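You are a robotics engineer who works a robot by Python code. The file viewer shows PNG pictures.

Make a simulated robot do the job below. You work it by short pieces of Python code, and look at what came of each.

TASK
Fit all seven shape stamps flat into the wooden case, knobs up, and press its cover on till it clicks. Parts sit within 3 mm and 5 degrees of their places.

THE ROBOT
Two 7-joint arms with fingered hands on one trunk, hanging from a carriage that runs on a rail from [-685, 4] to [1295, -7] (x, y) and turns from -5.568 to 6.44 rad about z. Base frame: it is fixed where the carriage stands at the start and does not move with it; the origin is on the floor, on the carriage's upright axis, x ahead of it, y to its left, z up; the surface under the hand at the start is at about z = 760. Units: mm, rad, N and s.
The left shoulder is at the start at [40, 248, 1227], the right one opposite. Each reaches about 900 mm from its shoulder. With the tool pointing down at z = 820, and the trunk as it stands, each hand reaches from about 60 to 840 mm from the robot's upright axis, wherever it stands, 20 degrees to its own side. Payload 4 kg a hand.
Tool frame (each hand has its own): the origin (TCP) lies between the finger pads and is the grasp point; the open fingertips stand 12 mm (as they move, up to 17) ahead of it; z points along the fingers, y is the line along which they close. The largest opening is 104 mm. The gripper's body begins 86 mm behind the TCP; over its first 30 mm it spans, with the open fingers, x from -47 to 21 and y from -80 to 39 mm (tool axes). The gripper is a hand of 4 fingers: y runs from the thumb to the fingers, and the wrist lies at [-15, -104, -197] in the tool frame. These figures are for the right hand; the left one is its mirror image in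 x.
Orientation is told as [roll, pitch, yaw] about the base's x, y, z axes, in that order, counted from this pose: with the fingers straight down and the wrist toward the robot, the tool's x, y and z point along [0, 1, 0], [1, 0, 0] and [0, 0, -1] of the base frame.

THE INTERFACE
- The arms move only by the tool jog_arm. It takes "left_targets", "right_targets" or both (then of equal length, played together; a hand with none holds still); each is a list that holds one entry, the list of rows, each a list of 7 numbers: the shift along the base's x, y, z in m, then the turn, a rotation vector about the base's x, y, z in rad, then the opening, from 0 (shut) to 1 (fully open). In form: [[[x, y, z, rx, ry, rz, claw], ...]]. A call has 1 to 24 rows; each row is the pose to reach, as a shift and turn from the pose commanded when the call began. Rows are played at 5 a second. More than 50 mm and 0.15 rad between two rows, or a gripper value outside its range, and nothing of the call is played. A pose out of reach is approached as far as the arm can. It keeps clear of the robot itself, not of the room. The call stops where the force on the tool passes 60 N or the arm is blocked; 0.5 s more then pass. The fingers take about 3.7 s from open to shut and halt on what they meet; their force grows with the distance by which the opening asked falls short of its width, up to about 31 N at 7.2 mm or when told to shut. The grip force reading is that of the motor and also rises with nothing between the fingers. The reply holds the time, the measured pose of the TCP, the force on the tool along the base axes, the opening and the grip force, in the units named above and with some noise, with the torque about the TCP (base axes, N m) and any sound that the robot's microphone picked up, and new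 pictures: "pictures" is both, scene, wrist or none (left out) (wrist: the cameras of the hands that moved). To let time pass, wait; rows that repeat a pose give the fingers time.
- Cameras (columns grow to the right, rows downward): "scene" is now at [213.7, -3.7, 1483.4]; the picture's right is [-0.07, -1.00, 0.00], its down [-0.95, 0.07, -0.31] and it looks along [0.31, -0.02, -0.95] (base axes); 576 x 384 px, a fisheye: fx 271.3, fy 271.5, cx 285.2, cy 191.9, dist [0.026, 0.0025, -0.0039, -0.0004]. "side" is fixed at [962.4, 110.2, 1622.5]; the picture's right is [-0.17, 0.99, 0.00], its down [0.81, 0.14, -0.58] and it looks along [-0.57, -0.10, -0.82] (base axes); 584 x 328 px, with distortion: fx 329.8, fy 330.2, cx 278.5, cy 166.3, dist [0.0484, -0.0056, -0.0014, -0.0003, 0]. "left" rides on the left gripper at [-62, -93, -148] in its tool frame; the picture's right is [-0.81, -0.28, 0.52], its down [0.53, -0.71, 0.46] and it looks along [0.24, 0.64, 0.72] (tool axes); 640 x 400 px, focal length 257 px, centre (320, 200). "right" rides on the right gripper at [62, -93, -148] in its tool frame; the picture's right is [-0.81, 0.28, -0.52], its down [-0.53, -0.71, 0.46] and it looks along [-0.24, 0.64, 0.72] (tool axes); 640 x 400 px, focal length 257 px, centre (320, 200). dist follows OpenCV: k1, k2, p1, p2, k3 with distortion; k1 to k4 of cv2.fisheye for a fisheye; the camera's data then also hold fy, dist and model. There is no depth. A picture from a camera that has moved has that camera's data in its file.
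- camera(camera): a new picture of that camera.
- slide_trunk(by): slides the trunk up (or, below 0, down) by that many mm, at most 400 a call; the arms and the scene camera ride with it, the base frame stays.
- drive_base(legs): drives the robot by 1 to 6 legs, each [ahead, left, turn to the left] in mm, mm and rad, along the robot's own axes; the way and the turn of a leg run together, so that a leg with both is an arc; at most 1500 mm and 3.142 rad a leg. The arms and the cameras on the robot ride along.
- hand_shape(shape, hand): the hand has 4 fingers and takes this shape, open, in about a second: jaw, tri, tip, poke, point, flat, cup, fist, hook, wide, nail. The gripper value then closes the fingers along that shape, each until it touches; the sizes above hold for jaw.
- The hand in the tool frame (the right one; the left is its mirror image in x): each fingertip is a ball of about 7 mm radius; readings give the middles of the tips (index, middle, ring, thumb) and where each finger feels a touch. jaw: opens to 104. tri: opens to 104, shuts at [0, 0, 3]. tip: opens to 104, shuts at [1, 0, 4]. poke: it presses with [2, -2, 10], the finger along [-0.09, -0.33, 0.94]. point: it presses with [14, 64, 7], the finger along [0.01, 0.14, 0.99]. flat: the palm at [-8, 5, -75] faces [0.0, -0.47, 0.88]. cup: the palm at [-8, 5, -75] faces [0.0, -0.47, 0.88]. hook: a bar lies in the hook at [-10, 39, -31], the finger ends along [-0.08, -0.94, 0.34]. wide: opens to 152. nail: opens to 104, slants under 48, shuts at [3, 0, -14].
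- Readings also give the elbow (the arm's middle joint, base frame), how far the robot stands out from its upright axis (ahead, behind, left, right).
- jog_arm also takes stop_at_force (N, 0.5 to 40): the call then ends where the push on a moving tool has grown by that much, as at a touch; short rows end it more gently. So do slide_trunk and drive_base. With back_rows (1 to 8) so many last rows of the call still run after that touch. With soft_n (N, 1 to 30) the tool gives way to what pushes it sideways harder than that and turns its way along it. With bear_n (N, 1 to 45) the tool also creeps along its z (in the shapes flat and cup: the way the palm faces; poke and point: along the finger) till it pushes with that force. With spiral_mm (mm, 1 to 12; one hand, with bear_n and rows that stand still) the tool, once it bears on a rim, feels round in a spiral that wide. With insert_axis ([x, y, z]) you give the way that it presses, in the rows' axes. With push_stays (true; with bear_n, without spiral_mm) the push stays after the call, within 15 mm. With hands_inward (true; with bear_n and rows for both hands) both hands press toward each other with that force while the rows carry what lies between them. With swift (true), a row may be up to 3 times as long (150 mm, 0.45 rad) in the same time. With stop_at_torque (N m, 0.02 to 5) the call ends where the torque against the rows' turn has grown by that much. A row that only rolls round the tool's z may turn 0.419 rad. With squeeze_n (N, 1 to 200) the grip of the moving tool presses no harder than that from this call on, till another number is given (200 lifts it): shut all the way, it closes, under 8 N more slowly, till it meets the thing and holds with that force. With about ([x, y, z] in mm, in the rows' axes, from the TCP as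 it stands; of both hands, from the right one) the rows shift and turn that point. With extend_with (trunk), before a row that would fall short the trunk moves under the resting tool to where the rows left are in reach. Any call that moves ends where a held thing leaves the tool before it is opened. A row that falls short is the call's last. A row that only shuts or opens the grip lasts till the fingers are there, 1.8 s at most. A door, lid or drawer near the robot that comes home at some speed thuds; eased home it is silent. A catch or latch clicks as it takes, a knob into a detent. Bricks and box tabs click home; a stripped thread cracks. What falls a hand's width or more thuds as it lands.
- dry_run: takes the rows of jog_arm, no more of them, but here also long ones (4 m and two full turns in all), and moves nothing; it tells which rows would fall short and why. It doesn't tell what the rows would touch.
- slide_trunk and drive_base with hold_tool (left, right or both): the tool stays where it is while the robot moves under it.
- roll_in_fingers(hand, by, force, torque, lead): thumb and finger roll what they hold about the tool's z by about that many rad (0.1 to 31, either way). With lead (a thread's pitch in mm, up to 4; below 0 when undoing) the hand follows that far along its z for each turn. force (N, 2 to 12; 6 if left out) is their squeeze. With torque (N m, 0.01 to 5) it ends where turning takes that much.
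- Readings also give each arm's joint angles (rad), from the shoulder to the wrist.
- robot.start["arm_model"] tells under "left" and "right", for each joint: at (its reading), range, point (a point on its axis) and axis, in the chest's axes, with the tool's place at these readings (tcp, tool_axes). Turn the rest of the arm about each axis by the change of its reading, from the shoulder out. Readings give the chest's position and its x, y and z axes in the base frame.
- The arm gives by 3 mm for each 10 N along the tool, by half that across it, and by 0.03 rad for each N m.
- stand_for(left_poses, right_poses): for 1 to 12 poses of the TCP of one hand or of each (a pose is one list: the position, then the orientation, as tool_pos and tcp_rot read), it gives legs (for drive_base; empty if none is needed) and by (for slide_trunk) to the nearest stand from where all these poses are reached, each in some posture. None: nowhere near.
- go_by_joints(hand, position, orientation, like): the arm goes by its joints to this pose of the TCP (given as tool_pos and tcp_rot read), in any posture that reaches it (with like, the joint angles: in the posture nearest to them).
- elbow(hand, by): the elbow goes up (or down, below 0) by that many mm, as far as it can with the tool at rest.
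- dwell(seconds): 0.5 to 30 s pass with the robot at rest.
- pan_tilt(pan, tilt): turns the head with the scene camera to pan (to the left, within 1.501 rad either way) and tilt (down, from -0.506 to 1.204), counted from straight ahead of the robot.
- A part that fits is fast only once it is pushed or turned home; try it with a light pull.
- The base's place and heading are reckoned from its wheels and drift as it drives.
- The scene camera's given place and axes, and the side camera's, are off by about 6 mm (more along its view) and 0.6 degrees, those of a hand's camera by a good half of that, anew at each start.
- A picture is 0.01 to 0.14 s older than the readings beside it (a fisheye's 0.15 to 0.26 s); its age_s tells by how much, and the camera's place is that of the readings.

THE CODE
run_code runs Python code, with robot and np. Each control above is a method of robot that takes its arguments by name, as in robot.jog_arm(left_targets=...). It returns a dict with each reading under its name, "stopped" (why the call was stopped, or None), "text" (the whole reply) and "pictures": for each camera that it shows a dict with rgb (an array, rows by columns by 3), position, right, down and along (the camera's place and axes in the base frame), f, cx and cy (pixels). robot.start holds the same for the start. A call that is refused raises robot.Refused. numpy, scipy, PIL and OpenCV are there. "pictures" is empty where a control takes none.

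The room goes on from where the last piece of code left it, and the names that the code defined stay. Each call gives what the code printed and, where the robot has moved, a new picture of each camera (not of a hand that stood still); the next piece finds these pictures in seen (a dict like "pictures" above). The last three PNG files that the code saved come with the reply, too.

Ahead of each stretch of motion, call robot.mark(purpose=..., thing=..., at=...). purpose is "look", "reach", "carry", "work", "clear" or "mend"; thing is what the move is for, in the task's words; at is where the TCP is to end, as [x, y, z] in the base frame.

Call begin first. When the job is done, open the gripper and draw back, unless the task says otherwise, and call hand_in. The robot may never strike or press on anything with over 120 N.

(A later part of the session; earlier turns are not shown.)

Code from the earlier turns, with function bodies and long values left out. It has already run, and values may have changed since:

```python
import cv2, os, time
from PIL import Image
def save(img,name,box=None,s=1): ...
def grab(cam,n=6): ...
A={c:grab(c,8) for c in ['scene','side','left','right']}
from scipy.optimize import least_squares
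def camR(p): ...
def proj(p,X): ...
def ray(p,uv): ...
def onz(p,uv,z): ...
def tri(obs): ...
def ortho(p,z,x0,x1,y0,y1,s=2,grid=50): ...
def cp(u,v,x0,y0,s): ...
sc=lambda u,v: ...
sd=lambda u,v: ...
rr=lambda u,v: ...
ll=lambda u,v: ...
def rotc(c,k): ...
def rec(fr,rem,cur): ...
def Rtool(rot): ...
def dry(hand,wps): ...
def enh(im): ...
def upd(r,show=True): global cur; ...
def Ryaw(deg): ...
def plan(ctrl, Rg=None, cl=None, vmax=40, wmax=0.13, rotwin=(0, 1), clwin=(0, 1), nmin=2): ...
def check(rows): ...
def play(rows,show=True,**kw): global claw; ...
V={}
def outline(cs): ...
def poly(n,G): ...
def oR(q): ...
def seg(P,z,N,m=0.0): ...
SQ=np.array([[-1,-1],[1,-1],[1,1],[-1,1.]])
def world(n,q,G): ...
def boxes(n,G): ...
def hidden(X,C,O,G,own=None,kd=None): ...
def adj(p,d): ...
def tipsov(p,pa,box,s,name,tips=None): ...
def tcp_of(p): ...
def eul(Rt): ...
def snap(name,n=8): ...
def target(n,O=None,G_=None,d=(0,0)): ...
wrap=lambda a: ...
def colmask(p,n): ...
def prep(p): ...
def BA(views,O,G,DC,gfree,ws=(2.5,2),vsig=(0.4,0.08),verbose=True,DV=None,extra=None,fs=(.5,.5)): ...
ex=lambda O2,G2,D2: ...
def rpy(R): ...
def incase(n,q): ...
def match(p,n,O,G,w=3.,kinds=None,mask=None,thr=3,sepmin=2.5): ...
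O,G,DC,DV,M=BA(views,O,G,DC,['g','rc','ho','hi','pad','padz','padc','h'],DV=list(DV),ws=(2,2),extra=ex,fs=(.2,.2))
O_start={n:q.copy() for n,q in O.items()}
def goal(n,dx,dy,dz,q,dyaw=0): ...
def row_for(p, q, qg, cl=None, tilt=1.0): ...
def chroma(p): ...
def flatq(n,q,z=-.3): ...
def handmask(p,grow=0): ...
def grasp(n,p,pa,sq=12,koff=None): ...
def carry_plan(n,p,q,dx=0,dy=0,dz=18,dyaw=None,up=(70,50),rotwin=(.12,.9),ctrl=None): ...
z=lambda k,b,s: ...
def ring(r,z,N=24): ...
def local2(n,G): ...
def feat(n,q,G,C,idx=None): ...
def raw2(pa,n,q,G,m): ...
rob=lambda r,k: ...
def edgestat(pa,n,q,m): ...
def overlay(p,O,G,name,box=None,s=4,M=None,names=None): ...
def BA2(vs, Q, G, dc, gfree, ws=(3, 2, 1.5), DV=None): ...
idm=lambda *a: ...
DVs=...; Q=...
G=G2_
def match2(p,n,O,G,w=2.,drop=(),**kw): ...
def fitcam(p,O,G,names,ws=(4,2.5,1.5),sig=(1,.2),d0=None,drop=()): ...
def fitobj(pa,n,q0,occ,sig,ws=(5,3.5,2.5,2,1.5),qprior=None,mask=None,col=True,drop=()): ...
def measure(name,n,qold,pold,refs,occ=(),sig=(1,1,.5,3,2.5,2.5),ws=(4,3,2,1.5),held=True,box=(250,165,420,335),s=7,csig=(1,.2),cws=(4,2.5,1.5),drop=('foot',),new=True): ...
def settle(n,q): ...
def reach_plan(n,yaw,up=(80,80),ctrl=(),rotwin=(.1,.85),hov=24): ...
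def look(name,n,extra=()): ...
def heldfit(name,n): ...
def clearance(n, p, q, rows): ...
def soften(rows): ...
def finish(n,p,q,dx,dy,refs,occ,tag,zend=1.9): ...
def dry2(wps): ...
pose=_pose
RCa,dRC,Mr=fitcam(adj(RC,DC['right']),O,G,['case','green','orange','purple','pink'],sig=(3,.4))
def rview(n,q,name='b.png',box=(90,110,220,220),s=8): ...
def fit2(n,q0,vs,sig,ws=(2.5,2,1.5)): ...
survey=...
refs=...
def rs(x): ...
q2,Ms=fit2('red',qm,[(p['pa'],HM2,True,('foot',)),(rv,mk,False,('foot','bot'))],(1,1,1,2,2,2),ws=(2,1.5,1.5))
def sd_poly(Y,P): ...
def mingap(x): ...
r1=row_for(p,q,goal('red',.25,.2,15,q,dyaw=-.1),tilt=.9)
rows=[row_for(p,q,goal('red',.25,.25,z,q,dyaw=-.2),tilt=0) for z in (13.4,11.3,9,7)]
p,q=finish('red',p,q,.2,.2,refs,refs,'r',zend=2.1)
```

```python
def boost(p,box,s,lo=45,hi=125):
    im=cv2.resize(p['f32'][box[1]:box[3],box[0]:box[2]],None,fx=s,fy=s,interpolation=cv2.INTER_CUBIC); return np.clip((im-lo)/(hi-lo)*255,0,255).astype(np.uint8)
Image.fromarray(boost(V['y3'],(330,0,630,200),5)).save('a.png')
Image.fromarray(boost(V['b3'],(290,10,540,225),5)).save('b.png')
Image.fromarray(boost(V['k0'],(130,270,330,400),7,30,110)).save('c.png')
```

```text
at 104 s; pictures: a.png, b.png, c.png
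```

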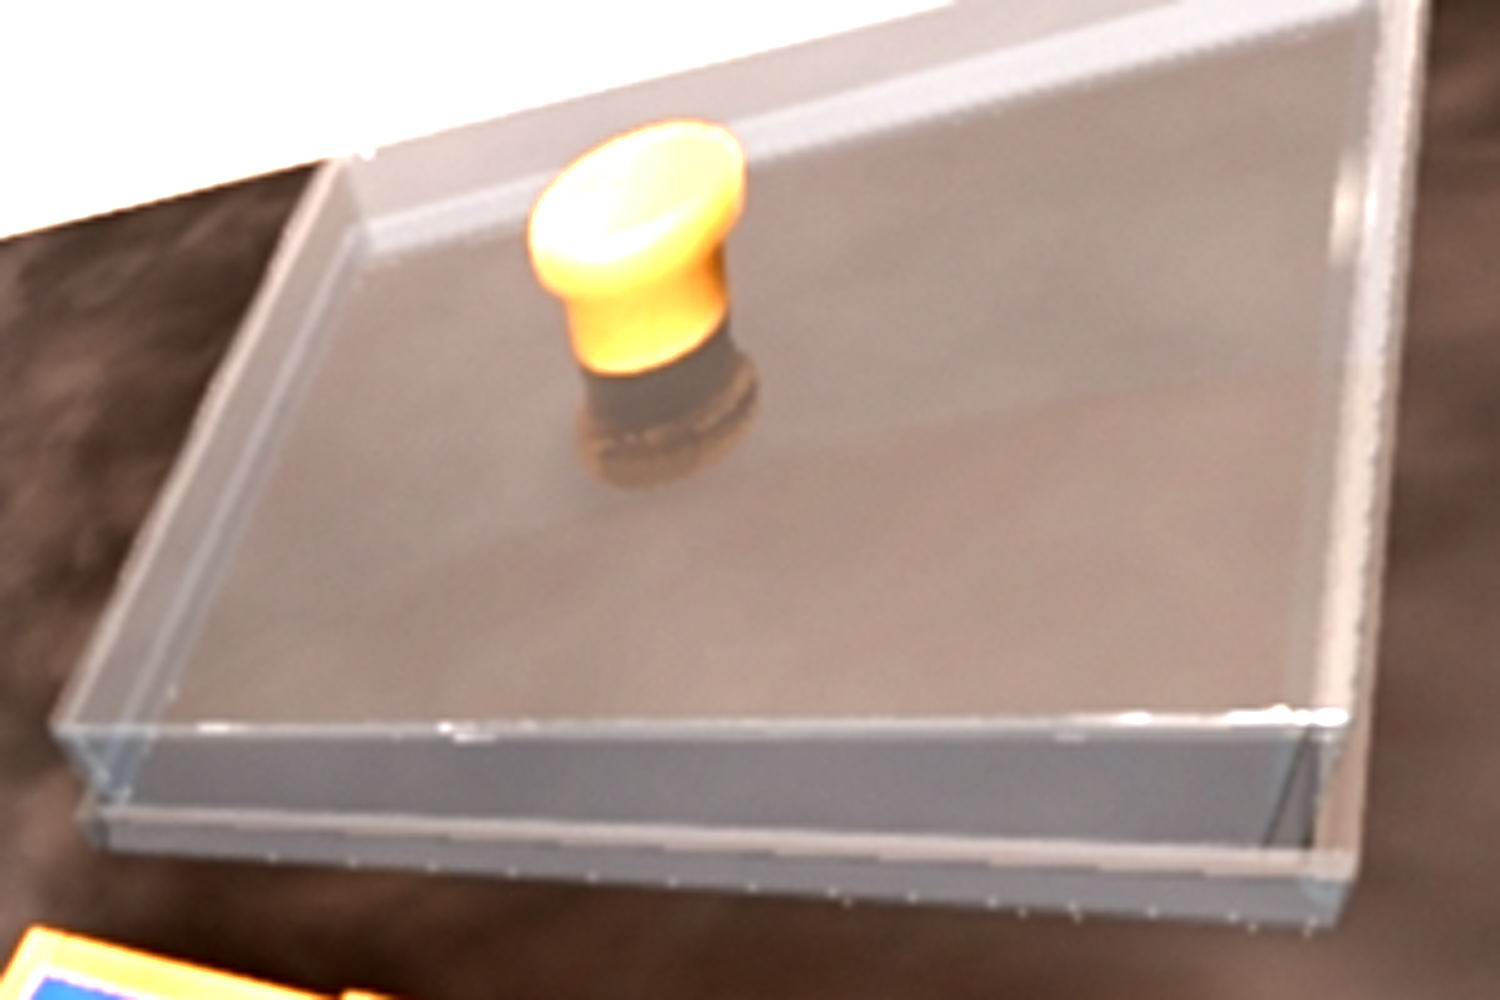

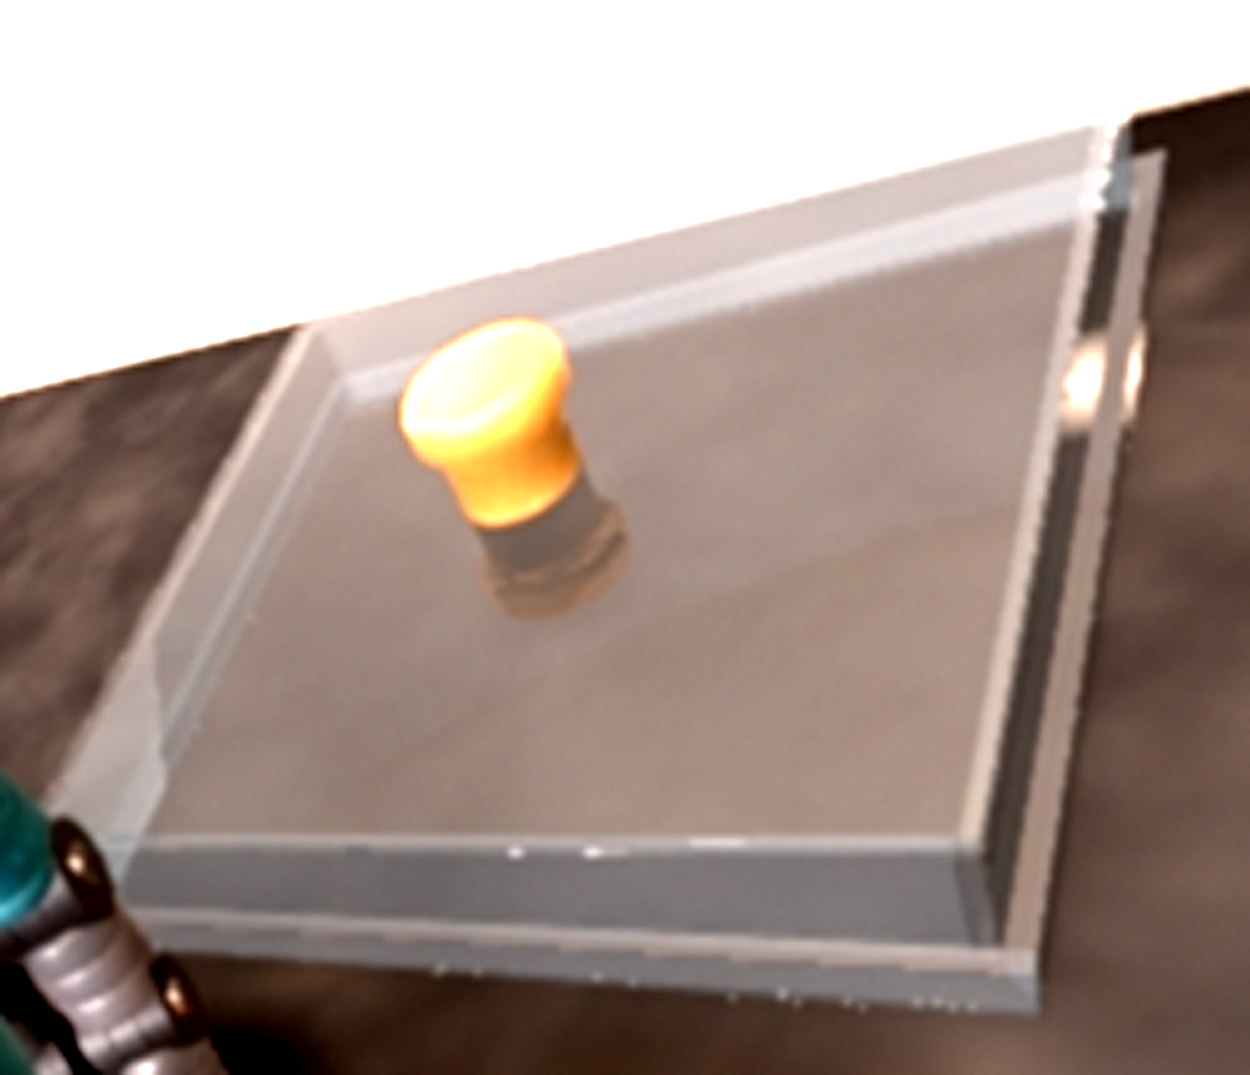

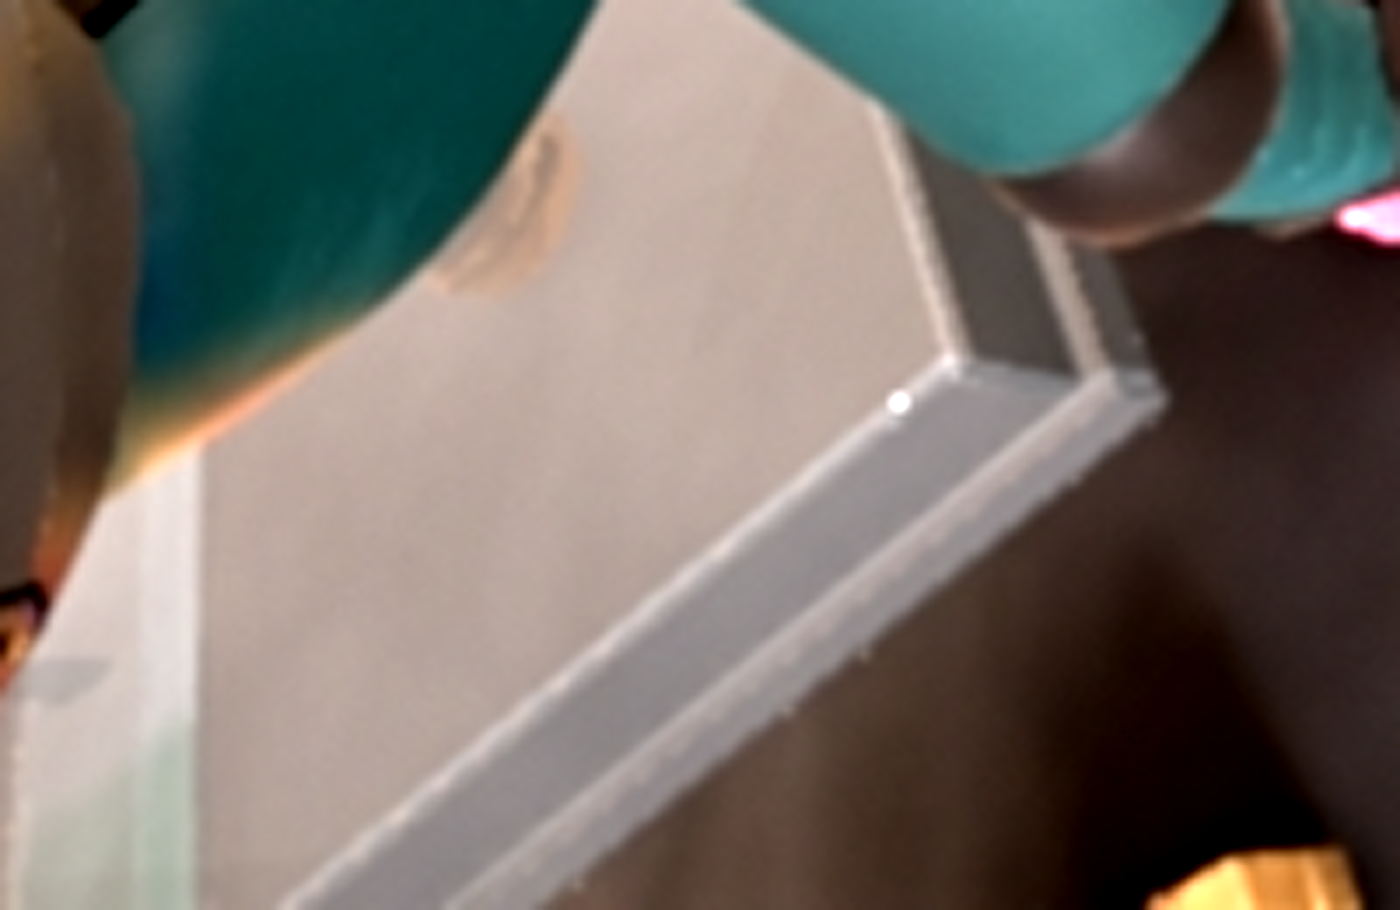

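```python
obs=[(V['y3']['pa'],(330,0,5),[('t',1,1,52,722),('t',-1,1,1348,718),('s',-1,1,1360,868),('b',-1,1,1336,927),('b',1,1,97,848),('s',1,1,78,815)]),
(V['b3']['pa'],(290,10,5),[('t',-1,1,975,843),('s',-1,1,1040,962),('b',-1,1,1040,1013),('s',-1,-1,1165,150)]),
(RCa,(0,80,4),[('t',1,1,917,312),('t',1,-1,1225,476),('t',-1,-1,1135,783),('t',-1,1,728,618),('b',-1,1,705,645),('b',-1,-1,1117,808)])]
def rs(x):
    R=oR([0,0,0,x[2],0,0]); out=[]
    for pa_,bx,L in obs:
        for k,i,j,u,v in L:
            a,zz={'t':(x[3],x[4]),'s':(x[5],x[6]),'b':(x[5],x[7])}[k]
            out.append(proj(pa_,R@[i*a,j*a,zz]+[x[0],x[1],0])-cp(u,v,*bx))
    return np.concatenate(out)
s=least_squares(rs,[462,-110,6,84,803,87,780,772.4]); print(s.x.round(2),s.fun.round(1))
x=s.x; G.update(ca=x[3],cs=x[5],csz=x[6]-x[4],cbz=x[7]-x[4],crc=14.,chk=24.,crs=11.,cbk=3.)
_l2=local2
def local2(n,G):
    if n!='cover': return _l2(n,G)
    F=[('top',0,20)+seg(SQ*G['ca'],0,[30]*4),('stop',0,8)+seg(SQ*G['cs'],G['csz'],[30]*4),('bot',0,30)+seg(SQ*G['cs'],G['cbz'],[30]*4),('cap',G['cbk'],0)+ring(G['crc']-G['cbk'],G['chk']-G['cbk']),('foot',0,0)+ring(G['crs'],0)]
    r=dict(X=np.vstack([f[3] for f in F]),T=np.vstack([f[4] for f in F]),id=np.concatenate([f[5] for f in F]),kd=np.concatenate([[f[0]]*len(f[3]) for f in F]),b=np.concatenate([[f[1]]*len(f[3]) for f in F]),dep=np.concatenate([[f[2]]*len(f[3]) for f in F]))
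    r['upper']=np.isin(r['kd'],['top','stop','cap']); return r
qc=np.array([x[0],x[1],x[4],x[2],0,0])
cv_=[V[k]['pa'] for k in('y2','y3','b2','b3','k2','k3','r2','r3','o2','o3')]+[RCa]
gf=['ca','cs','cbz','crc','chk','crs']
def cmatch(pa_,qc,G,w,mask=None,drop=()):
    m=match2(pa_,'cover',{'cover':qc},G,w,drop=('stop',*drop),thr=1,mask=mask); inner=feat('cover',qc,G,pa_['position'],m[0])[4]; return tuple(a[~inner] for a in m)
x=np.r_[qc[:4],[G[k] for k in gf]]
for w in(4,3,2,1.5):
    Gc={**G,**dict(zip(gf,x[4:]))}; Ms=[cmatch(pa_,np.r_[x[:4],0,0],Gc,w) for pa_ in cv_]
    s=least_squares(lambda x:np.concatenate([rob(raw2(pa_,'cover',np.r_[x[:4],0,0],{**G,**dict(zip(gf,x[4:]))},m),w/4)*m[3] for pa_,m in zip(cv_,Ms)]),x); x=s.x
G.update(zip(gf,x[4:])); qc=np.r_[x[:4],0,0]; print(qc.round(2),{k:round(G[k],2) for k in gf+['csz']})
for pa_,m in zip(cv_,Ms): edgestat(pa_,'cover',qc,m)
def bo(p,lo=35,hi=170): return {**p,'rgb':np.clip((p['f32']-lo)/(hi-lo)*255,0,255).astype(np.uint8)}
overlay(bo(cv_[3]),{'cover':qc},G,'a.png',(290,10,540,225),5,M=[Ms[3]]);overlay(bo(RCa),{'cover':qc},G,'b.png',(165,145,320,290),7,M=[Ms[-1]]);
```

```text
[ 463.2  -112.96    5.99   82.97  800.79   87.72  780.08  768.9 ] [ 0.4  1.3 -0.2 -0.9 -0.2 -0.2 -0.3 -1.3  0.1 -0.3 -1.  -0.2  1.1 -0.1 -1.1  1.4  0.1  0.1 -0.2 -0.3 -0.1 -0.4 -0.2 -0.3 -0.3  0.1  0.5 -0.2 -1.1  1.8 -1.8
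  1.8]
[ 462.99 -111.17  802.73    5.89    0.      0.  ] {'ca': 83.04, 'cs': 86.28, 'cbz': -33.96, 'crc': 13.65, 'chk': 24.32, 'crs': 10.58, 'csz': -20.71}
   cover bot2(30)+0.23 cap0(2)-0.43 cap2(5)-0.69 cap3(6)-0.71 foot0(4)+0.39 foot1(6)+0.72 foot2(1)+0.48 top0(7)-1.24 top1(29)-0.74 top3(21)-0.06
   cover bot2(30)+0.09 cap0(2)-0.51 cap2(5)-0.37 cap3(6)-0.66 foot0(4)+0.37 foot1(6)+0.69 foot2(1)+0.32 top0(13)-0.91 top1(30)-0.58 top3(20)+0.21
   cover bot2(26)+0.25 bot3(30)+0.17 cap0(3)+0.19 cap2(4)-0.58 cap3(6)-0.31 foot0(3)+0.38 foot1(6)+0.23 foot2(2)+0.04 top0(27)-0.87 top1(27)-0.45
   cover bot2(27)-0.29 bot3(30)-0.06 cap0(3)+0.33 cap2(4)+0.69 cap3(6)+0.76 foot0(3)-0.48 foot1(6)-0.54 foot2(2)-0.19 top0(28)+0.68 top1(28)+0.09
   cover bot2(30)-0.22 bot3(22)+0.45 cap0(3)+0.25 cap2(4)+0.35 cap3(6)+0.44 foot0(3)-0.36 foot1(6)-0.29 foot2(2)+0.43 top0(20)+0.29 top1(30)+0.15
   cover bot2(30)-0.32 bot3(28)-0.32 cap0(3)+0.48 cap2(4)+0.29 cap3(6)+0.50 foot0(3)-0.58 foot1(6)-0.58 foot2(2)-0.05 top0(18)+0.85 top1(30)+0.45
   cover bot2(22)-0.06 bot3(29)+0.24 cap0(2)+0.50 cap2(4)-0.02 cap3(6)+0.40 foot0(4)+0.01 foot1(6)-0.28 foot2(2)-0.41 top0(30)+0.04 top1(20)+0.07
   cover bot2(26)+0.01 bot3(30)-0.16 cap0(2)+0.29 cap2(4)-0.05 cap3(6)+0.27 foot0(4)-0.19 foot1(6)-0.19 foot2(2)-0.26 top0(30)+0.02 top1(26)-0.11
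   cover bot2(26)+0.11 cap2(6)-0.21 cap3(6)-0.22 foot0(6)-0.06 foot1(6)-0.01 top0(20)-0.12 top1(17)+0.24 top3(30)-0.04
   cover bot2(27)+0.11 cap2(6)-0.24 cap3(6)-0.30 foot0(6)-0.00 foot1(6)-0.06 top0(20)-0.36 top1(24)+0.01 top3(30)-0.46
   cover bot3(27)-1.19 cap0(6)-0.27 cap2(1)+0.48 cap3(6)+0.16 foot1(6)-0.10 foot2(5)+0.58 top0(29)+0.36 top1(30)-0.69 top2(30)+0.17
at 104 s; pictures: a.png, b.png
```

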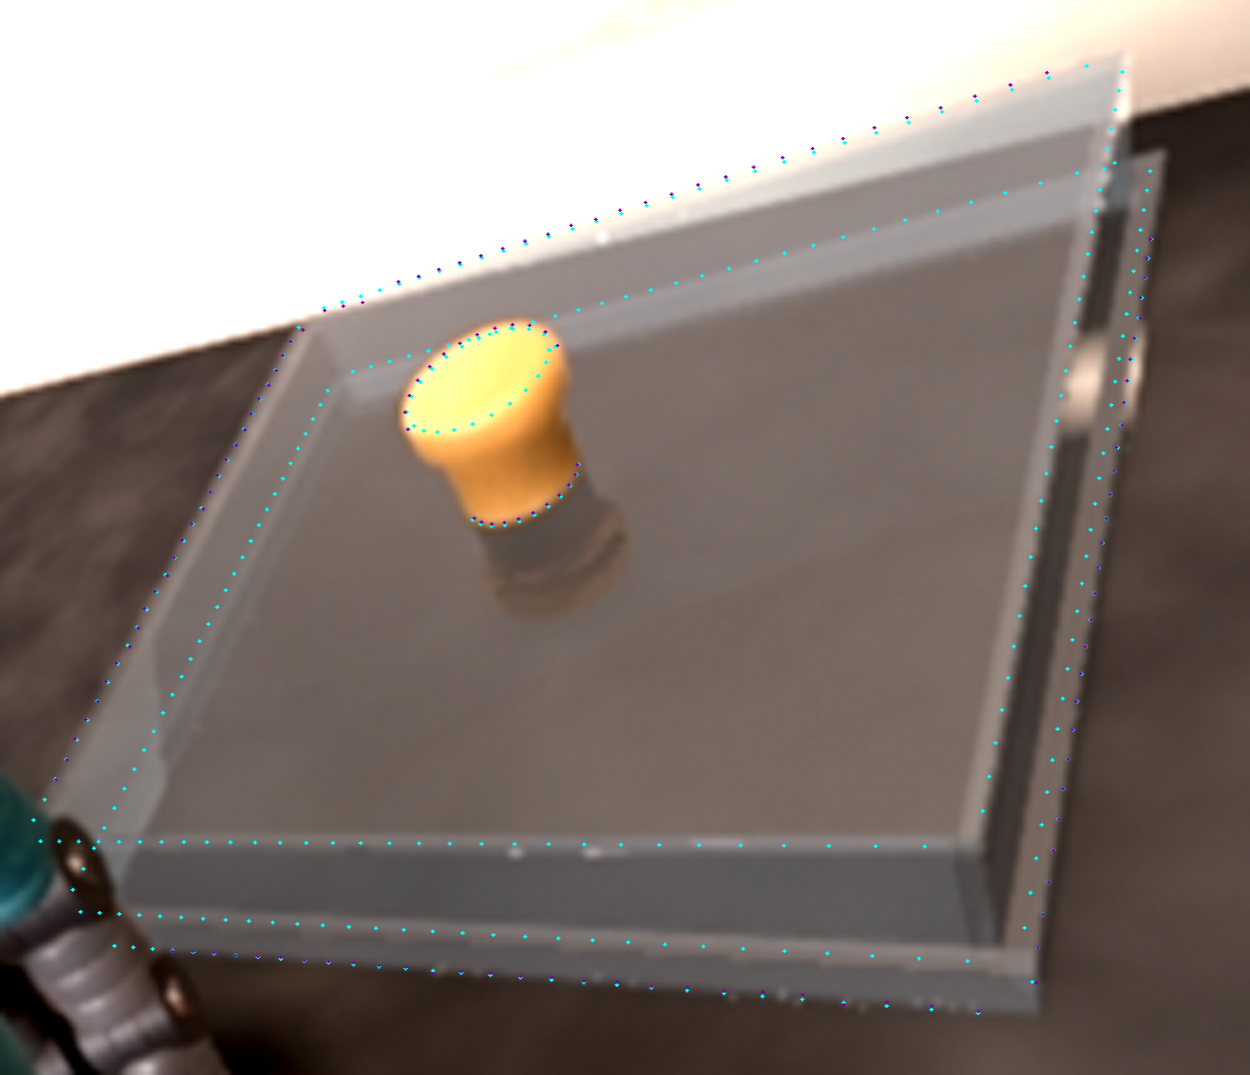

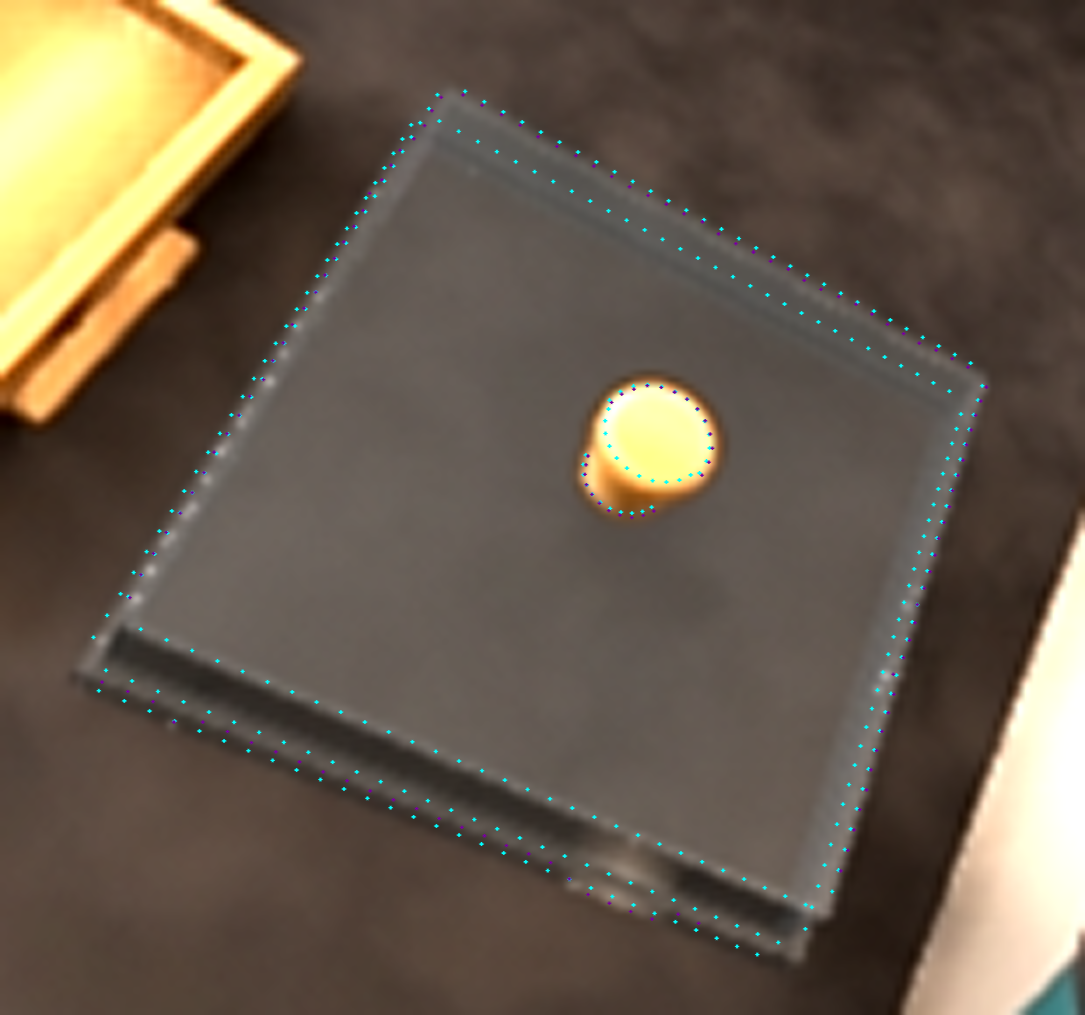

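```python
Os={**O_start,**{k:Q[k] for k in('blue','pink','orange','purple','green','case')}}
cvs=[(V[k]['pa'],{n:O[n] for n in ns}) for k,ns in [('y2',['case','orange']),('y3',['case','orange']),('b2',['case','orange']),('b3',['case','orange']),('k2',['case','green']),('k3',['case','green']),('r2',['case','green','orange']),('r3',['case','green','orange'])]]
cvs+=[(V[k]['pa'],{'case':O['case'],'green':O['green'],'pink':Q['pink'],'blue':Q['blue']}) for k in('o2','o3')]
cvs+=[(adj(adj(V['v1'],DC['left']),DVs[1]),{k:Q[k] for k in('case','green','purple')}),(adj(adj(V['g0'],DC['left']),DVs[2]),{k:Q[k] for k in('green',)}),(RCa,{'case':O['case']}),(adj(A['right'],DC['right']),{k:Q[k] for k in('case','green','purple','orange')})]
def cmatch(pa_,qc,G,w,mask=None,drop=()):
    m=match2(pa_,'cover',{'cover':qc},G,w,drop=('stop',*drop),thr=1,mask=mask); X,T,out,fc,inner,up=feat('cover',qc,G,pa_['position'],m[0]); kd=local2('cover',G)['kd'][m[0]]
    v=pa_['position']-X; sl=(v*out).sum(1)/(v@up)
    k=~inner&~((kd=='top')&(sl>-.35))&~((kd=='bot')&(sl<.1)); return tuple(a[k] for a in m)
gf=['ca','cs','cbz','crc','chk','crs']; x=np.r_[qc[:4],[G[k] for k in gf],np.zeros(6*len(cvs))]; n0=4+len(gf)
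for w in(3,2,1.5):
    Gc={**G,**dict(zip(gf,x[4:]))}; PA=[adj(v[0],d) for v,d in zip(cvs,x[n0:].reshape(-1,6))]
    Ms=[cmatch(pa_,np.r_[x[:4],0,0],Gc,w) for pa_ in PA]; Mo=[{n:match2(pa_,n,v[1],G,w,drop=('in','pbot','pad')) for n in v[1]} for pa_,v in zip(PA,cvs)]
    def rs(x):
        Gc={**G,**dict(zip(gf,x[4:]))}; D=x[n0:].reshape(-1,6); out=[(D/np.repeat([1,.15],3)).ravel()]
        for v,d,m,mo in zip(cvs,D,Ms,Mo):
            pa_=adj(v[0],d); out.append(rob(raw2(pa_,'cover',np.r_[x[:4],0,0],Gc,m),w/4)*m[3])
            out+=[rob(raw2(pa_,n,v[1][n],G,mm),w/4)*mm[3] for n,mm in mo.items() if len(mm[0])]
        return np.concatenate(out)
    s=least_squares(rs,x,max_nfev=8,x_scale='jac'); x=s.x
G.update(zip(gf,x[4:])); qc=np.r_[x[:4],0,0]; print(qc.round(2),{k:round(G[k],2) for k in gf+['csz']},np.sqrt(np.diag(np.linalg.inv(s.jac.T@s.jac)))[:n0].round(2))
print(x[n0:].reshape(-1,6).round(2))
PA=[adj(v[0],d) for v,d in zip(cvs,x[n0:].reshape(-1,6))]
for pa_,m in zip(PA,Ms): edgestat(pa_,'cover',qc,m)
overlay(bo(PA[11]),{'cover':qc},G,'a.png',(340,140,640,400),4,M=[Ms[11]]);overlay(bo(PA[10]),{'cover':qc},G,'b.png',(460,60,640,310),4,M=[Ms[10]]);
```

```text
[ 463.19 -111.92  802.37    5.96    0.      0.  ] {'ca': 82.98, 'cs': 86.5, 'cbz': -34.24, 'crc': 13.77, 'chk': 24.36, 'crs': 10.59, 'csz': -20.71} [0.07 0.13 0.15 0.04 0.11 0.13 0.19 0.05 0.1  0.08]
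[[-0.07  0.3  -0.38  0.13 -0.06 -0.13]
 [-0.2   0.09 -0.24  0.06 -0.02 -0.12]
 [ 0.14  0.29 -0.8   0.15 -0.01 -0.  ]
 [ 0.75 -0.28  0.04 -0.08 -0.12  0.13]
 [-0.04 -0.05 -0.06 -0.04  0.03  0.06]
 [-0.22 -0.09 -0.24 -0.07  0.11  0.13]
 [ 0.13  0.3  -0.42  0.05  0.04  0.1 ]
 [ 0.15  0.25 -0.26  0.04 -0.01  0.07]
 [ 0.09  0.23 -0.15  0.02 -0.02 -0.02]
 [ 0.17  0.34 -0.19  0.05 -0.04 -0.01]
 [ 0.51 -0.43  0.07 -0.04 -0.08  0.05]
 [-0.87 -0.03 -0.21 -0.01  0.19 -0.21]
 [ 0.05 -0.01  0.38  0.1   0.02 -0.1 ]
 [ 0.4  -0.03 -0.59 -0.08  0.06  0.06]]
   cover bot2(30)-0.12 cap0(2)+0.09 cap2(5)-0.04 cap3(6)+0.06 foot0(4)+0.16 foot1(6)+0.08 foot2(1)-0.09 top0(11)-0.14 top1(30)+0.14
   cover bot2(30)-0.15 cap0(2)+0.06 cap2(5)-0.02 cap3(6)-0.00 foot0(4)+0.20 foot1(6)+0.08 foot2(1)-0.26 top0(13)-0.07 top1(30)+0.21
   cover bot2(26)+0.04 cap0(3)+0.08 cap2(4)+0.00 cap3(6)+0.02 foot0(3)-0.03 foot1(6)+0.01 foot2(2)+0.19 top0(29)-0.05 top1(28)-0.12
   cover bot2(27)+0.03 bot3(29)-0.08 cap0(3)-0.02 cap2(4)+0.11 cap3(6)+0.08 foot0(3)+0.02 foot1(6)+0.06 foot2(2)+0.71 top0(28)+0.02 top1(28)-0.07
   cover bot2(30)-0.04 bot3(17)+0.23 cap0(3)+0.12 cap2(4)-0.09 cap3(6)+0.05 foot0(3)+0.00 foot1(6)+0.04 foot2(2)+0.38 top0(19)-0.02 top1(30)+0.08
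   cover bot2(30)-0.06 bot3(27)+0.06 cap0(3)-0.03 cap2(4)-0.12 cap3(6)-0.14 foot0(3)-0.20 foot1(6)-0.02 foot2(2)+0.28 top0(18)+0.29 top1(30)+0.06
   cover bot2(22)+0.20 cap0(2)+0.06 cap2(4)+0.00 cap3(6)+0.07 foot0(4)-0.00 foot1(6)+0.01 foot2(2)-0.01 top0(30)+0.02 top1(20)-0.09
   cover bot2(26)+0.14 bot3(30)-0.02 cap0(2)+0.10 cap2(4)-0.14 cap3(6)+0.12 foot0(4)-0.14 foot1(6)-0.03 foot2(2)-0.13 top0(30)+0.06 top1(26)-0.07
   cover bot2(26)+0.01 cap2(6)-0.17 cap3(6)-0.24 foot0(6)-0.10 foot1(6)-0.03 top0(21)-0.04 top1(17)+0.37 top3(30)+0.19
   cover bot2(27)-0.06 cap2(6)-0.08 cap3(6)-0.22 foot0(6)-0.13 foot1(6)-0.17 top0(20)-0.11 top1(24)+0.17 top3(30)-0.07
   cover bot2(23)+0.00 cap0(1)-0.20 cap3(1)-0.09 foot0(5)+0.06 foot1(1)+0.04 top0(7)+0.26 top1(30)-0.12
   cover cap3(3)+0.01 foot0(5)-0.38 foot1(2)-0.71 foot3(1)-0.01 top0(12)-0.21
   cover bot3(27)+0.49 cap0(6)+0.23 cap2(1)-0.11 cap3(6)+0.12 foot1(6)-0.10 foot2(5)-0.01 top1(30)-0.20
   cover cap0(5)-0.09 cap2(3)+0.05 cap3(6)+0.01 foot0(1)-0.53 foot1(6)+1.03 foot2(1)+1.32
at 104 s; pictures: a.png, b.png
```

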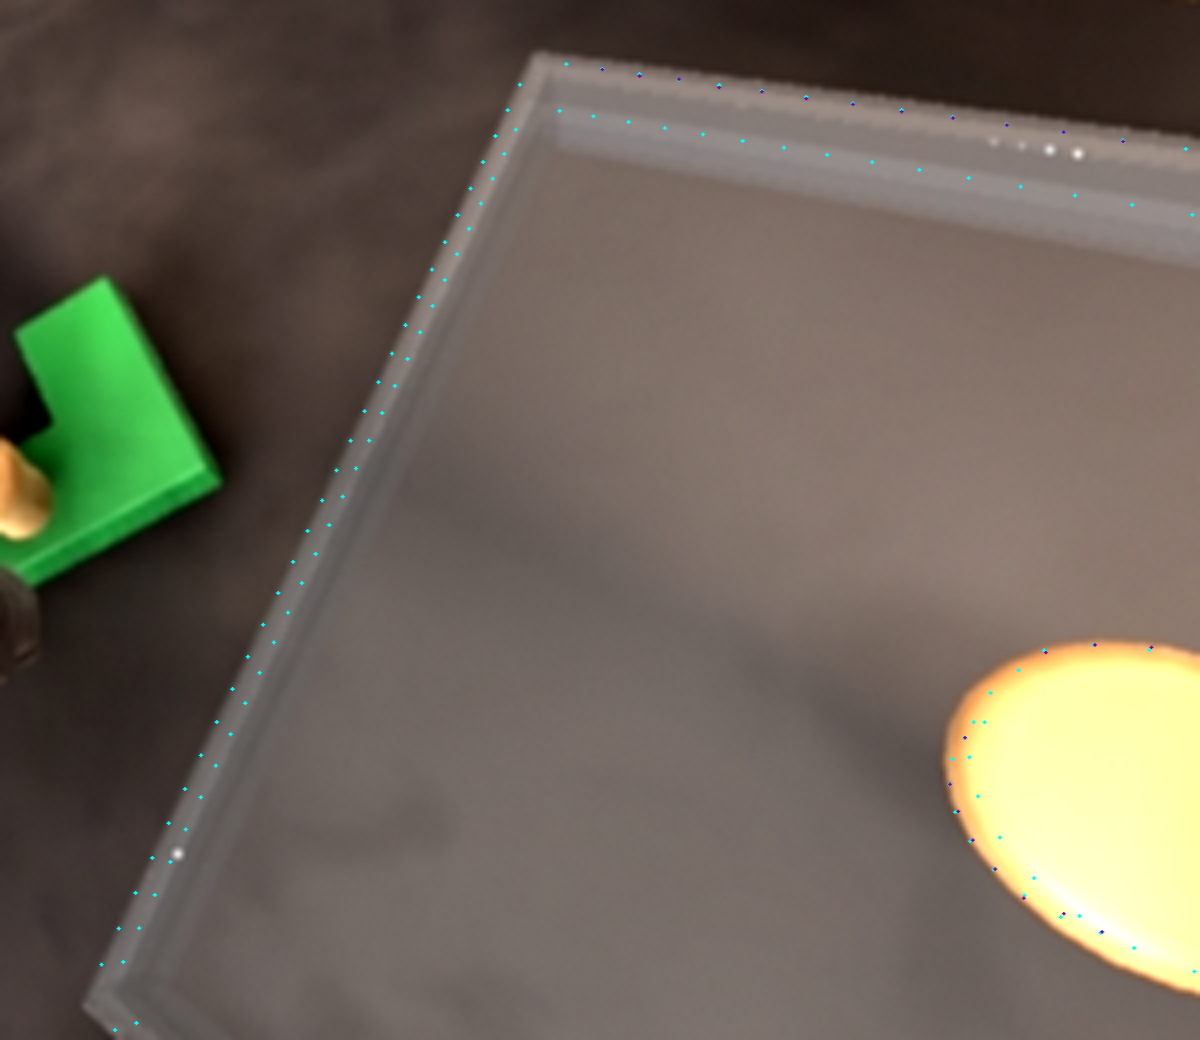

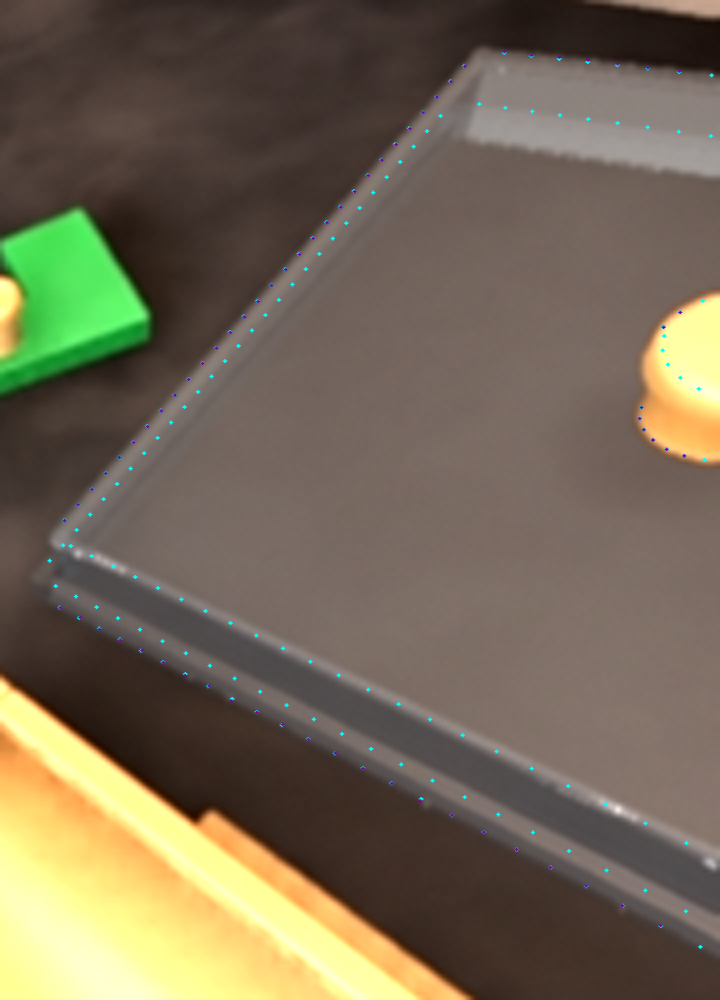

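```python
Rg=Rtool(np.radians([0,-2.5,-48])); CK=np.array([-.8,1.3,11.8]); T=qc[:3]-Rg@CK; p0,_=pose()
rows=plan([p0+[0,0,70],p0+[0,0,80],T+[0,0,70],T+[0,0,60],T+[0,0,32]],Rg,.42,rotwin=(.15,.8),clwin=(.15,.6),vmax=35)
a=np.array(rows); print((a[:,:3]*1000+p0).round(0).tolist())
last=a[-1].copy(); last[2]-=.034; l2=a[-1].copy(); l2[2]+=.025
if check(rows+[last.tolist(),l2.tolist()]):
    robot.mark(purpose='reach',thing='cover of the case',at=[float(x) for x in T])
    play(rows)
    p=snap('c0'); pa=adj(p,DC['left'])
    def cfit(vs,q0,sig,ws=(4,3,2,1.5)):
        q=q0.copy(); sig=np.array(sig,float)
        for w in ws:
            Ms=[cmatch(v,q,G,w,mask=mk,drop=dr) for v,mk,dr in vs]
            s=least_squares(lambda q:np.r_[np.concatenate([rob(raw2(v[0],'cover',q,G,m),w/3)*m[3] for v,m in zip(vs,Ms)]),(q-q0)/sig],q); q=s.x
        print('cover',q.round(2),'sd',np.sqrt(np.diag(np.linalg.inv(s.jac.T@s.jac))).round(2))
        for v,m in zip(vs,Ms): edgestat(v[0],'cover',q,m)
        return q,Ms
    qq,Ms=cfit([(pa,p['mask'],())],qc,(2,2,1,.5,.2,.2))
    print('knob in tool',(p['Rt'].T@(qq[:3]-p['tcp'])).round(2))
    overlay(bo(pa,20,200),{'cover':qq},G,'a.png',(200,130,520,400),4,M=Ms)
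    ra,out=survey(['green','orange','purple','pink','blue','yellow','red'])
```

```text
[[434.0, 88.0, 816.0], [434.0, 85.0, 837.0], [437.0, 66.0, 862.0], [442.0, 36.0, 873.0], [446.0, 4.0, 877.0], [451.0, -29.0, 878.0], [456.0, -61.0, 876.0], [460.0, -93.0, 870.0], [462.0, -109.0, 857.0], [463.0, -110.0, 846.0]]
DRY: every row is in reach
time_s: 106.2
left_tool_pos: [461.6, -109.7, 843.8]
left_tcp_rot: [0.002, -0.038, -0.837]
left_wrist_force: [-0.1, -0.7, -0.9]
left_wrist_torque: [0.01, 0.02, 0.02]
left_opening: 42.5
left_gripper_force: 0.1
left_shape: tri
left_fingertips: [[-9.2, 28.7, 3.8], [9.0, 28.3, 4.2], [25.0, -7.3, -55.0], [-0.5, -29.9, 3.1]]
left_joint angles: [1.045, -0.016, -1.168, 0.873, 0.953, -0.833, -0.056]
left_elbow: [138.2, 215.3, 1076.1]
left joints allow a turn about the tool's z of: [0.524, -0.873]
robot x, y, heading: [-190.0, 4.8, 0.007]
stands out: [707.0, 94.0, 313.0, 324.0]
chest position: [-191.1, 1.1, 1227.0]
c0 tcp [ 461.16 -111.08  843.39] rot [  0.02  -2.08 -47.95]
cover [ 463.06 -112.3   801.6     6.01   -0.16    0.32] sd [0.11 0.14 0.2  0.12 0.12 0.14]
   cover bot3(26)+0.02 cap0(4)+0.63 cap2(1)+0.26 cap3(6)+0.07 foot1(4)+0.50 foot2(5)+0.06 top0(27)-0.12 top1(8)-0.32
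knob in tool [ 0.58  0.66 41.84]
cam [ 1.27 -1.13  3.04 -0.08 -0.4  -0.05] [('case', 60, 0.17), ('green', 44, 0.34), ('orange', 25, 0.7), ('purple', 9, 1.11), ('pink', 24, 0.17), ('blue', 27, 0.2), ('yellow', 38, 0.24), ('red', 20, 0.24)]
green [408.13 161.17 790.89 -90.25  -0.    -0.  ] sd [0.25 0.15 0.01 0.37 0.01 0.01]
   green cap1(4)+0.63 cap2(3)+0.28 foot0(4)-0.19 foot2(2)-0.26 foot3(6)+0.10 top5(24)-0.18
   in case [-0.36  0.75  2.08  0.16 -0.   -0.  ]
orange [511.61 135.84 790.89 180.19   0.     0.  ] sd [0.28 0.23 0.01 0.73 0.01 0.01]
   orange cap1(2)+1.14 cap2(4)-0.01 cap3(2)+0.06 foot0(3)+0.20 foot1(1)+0.31 foot3(3)+0.77 top0(5)+0.30
   in case [3.3  1.17 2.08 0.61 0.   0.  ]
purple [459.99 134.09 790.89 -89.39  -0.     0.  ] sd [0.32 0.27 0.01 0.7  0.01 0.01]
   purple cap1(3)-0.05 cap2(1)-0.10 foot3(5)+0.79 top5(5)+0.11
   in case [ 1.7  -0.96  2.08  1.02 -0.    0.  ]
pink [395.19 111.89 790.89  88.18  -0.     0.  ] sd [0.17 0.15 0.01 1.5  0.01 0.01]
   pink cap0(4)+0.10 cap2(2)+0.15 cap3(6)-0.22 foot0(2)-0.14 foot1(6)+0.03 foot2(4)-0.00
   in case [-0.45  1.38  2.08 -1.41 -0.    0.  ]
blue [458.04  34.6  790.89   0.39  -0.    -0.  ] sd [0.19 0.24 0.01 1.45 0.01 0.01]
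   blue cap0(2)+0.09 cap1(1)-0.27 cap3(4)-0.15 foot1(4)+0.05 foot2(6)+0.04 foot3(2)+0.08 top1(8)-0.10
   in case [ 0.46 -0.46  2.08  0.81 -0.   -0.  ]
yellow [496.23  72.41 790.89   0.    -0.    -0.  ] sd [0.2  0.22 0.01 1.11 0.01 0.01]
   yellow cap0(6)-0.43 cap1(3)+0.34 cap3(4)+0.14 foot1(3)-0.52 foot2(6)-0.14 foot3(2)-0.29 top1(13)-0.09
   in case [ 0.88  0.12  2.08  0.42 -0.   -0.  ]
red [432.31  84.36 790.89  89.19   0.    -0.  ] sd [0.2  0.14 0.01 1.35 0.01 0.01]
   red cap0(3)-0.11 cap2(3)-0.33 cap3(2)+0.06 foot0(3)-1.18 foot1(6)-0.07 foot2(3)+0.28 top5(5)+0.08
   in case [-0.62 -0.89  2.08 -0.4   0.   -0.  ]
at 106 s; pictures: scene, left, side, a.png, b.png
```

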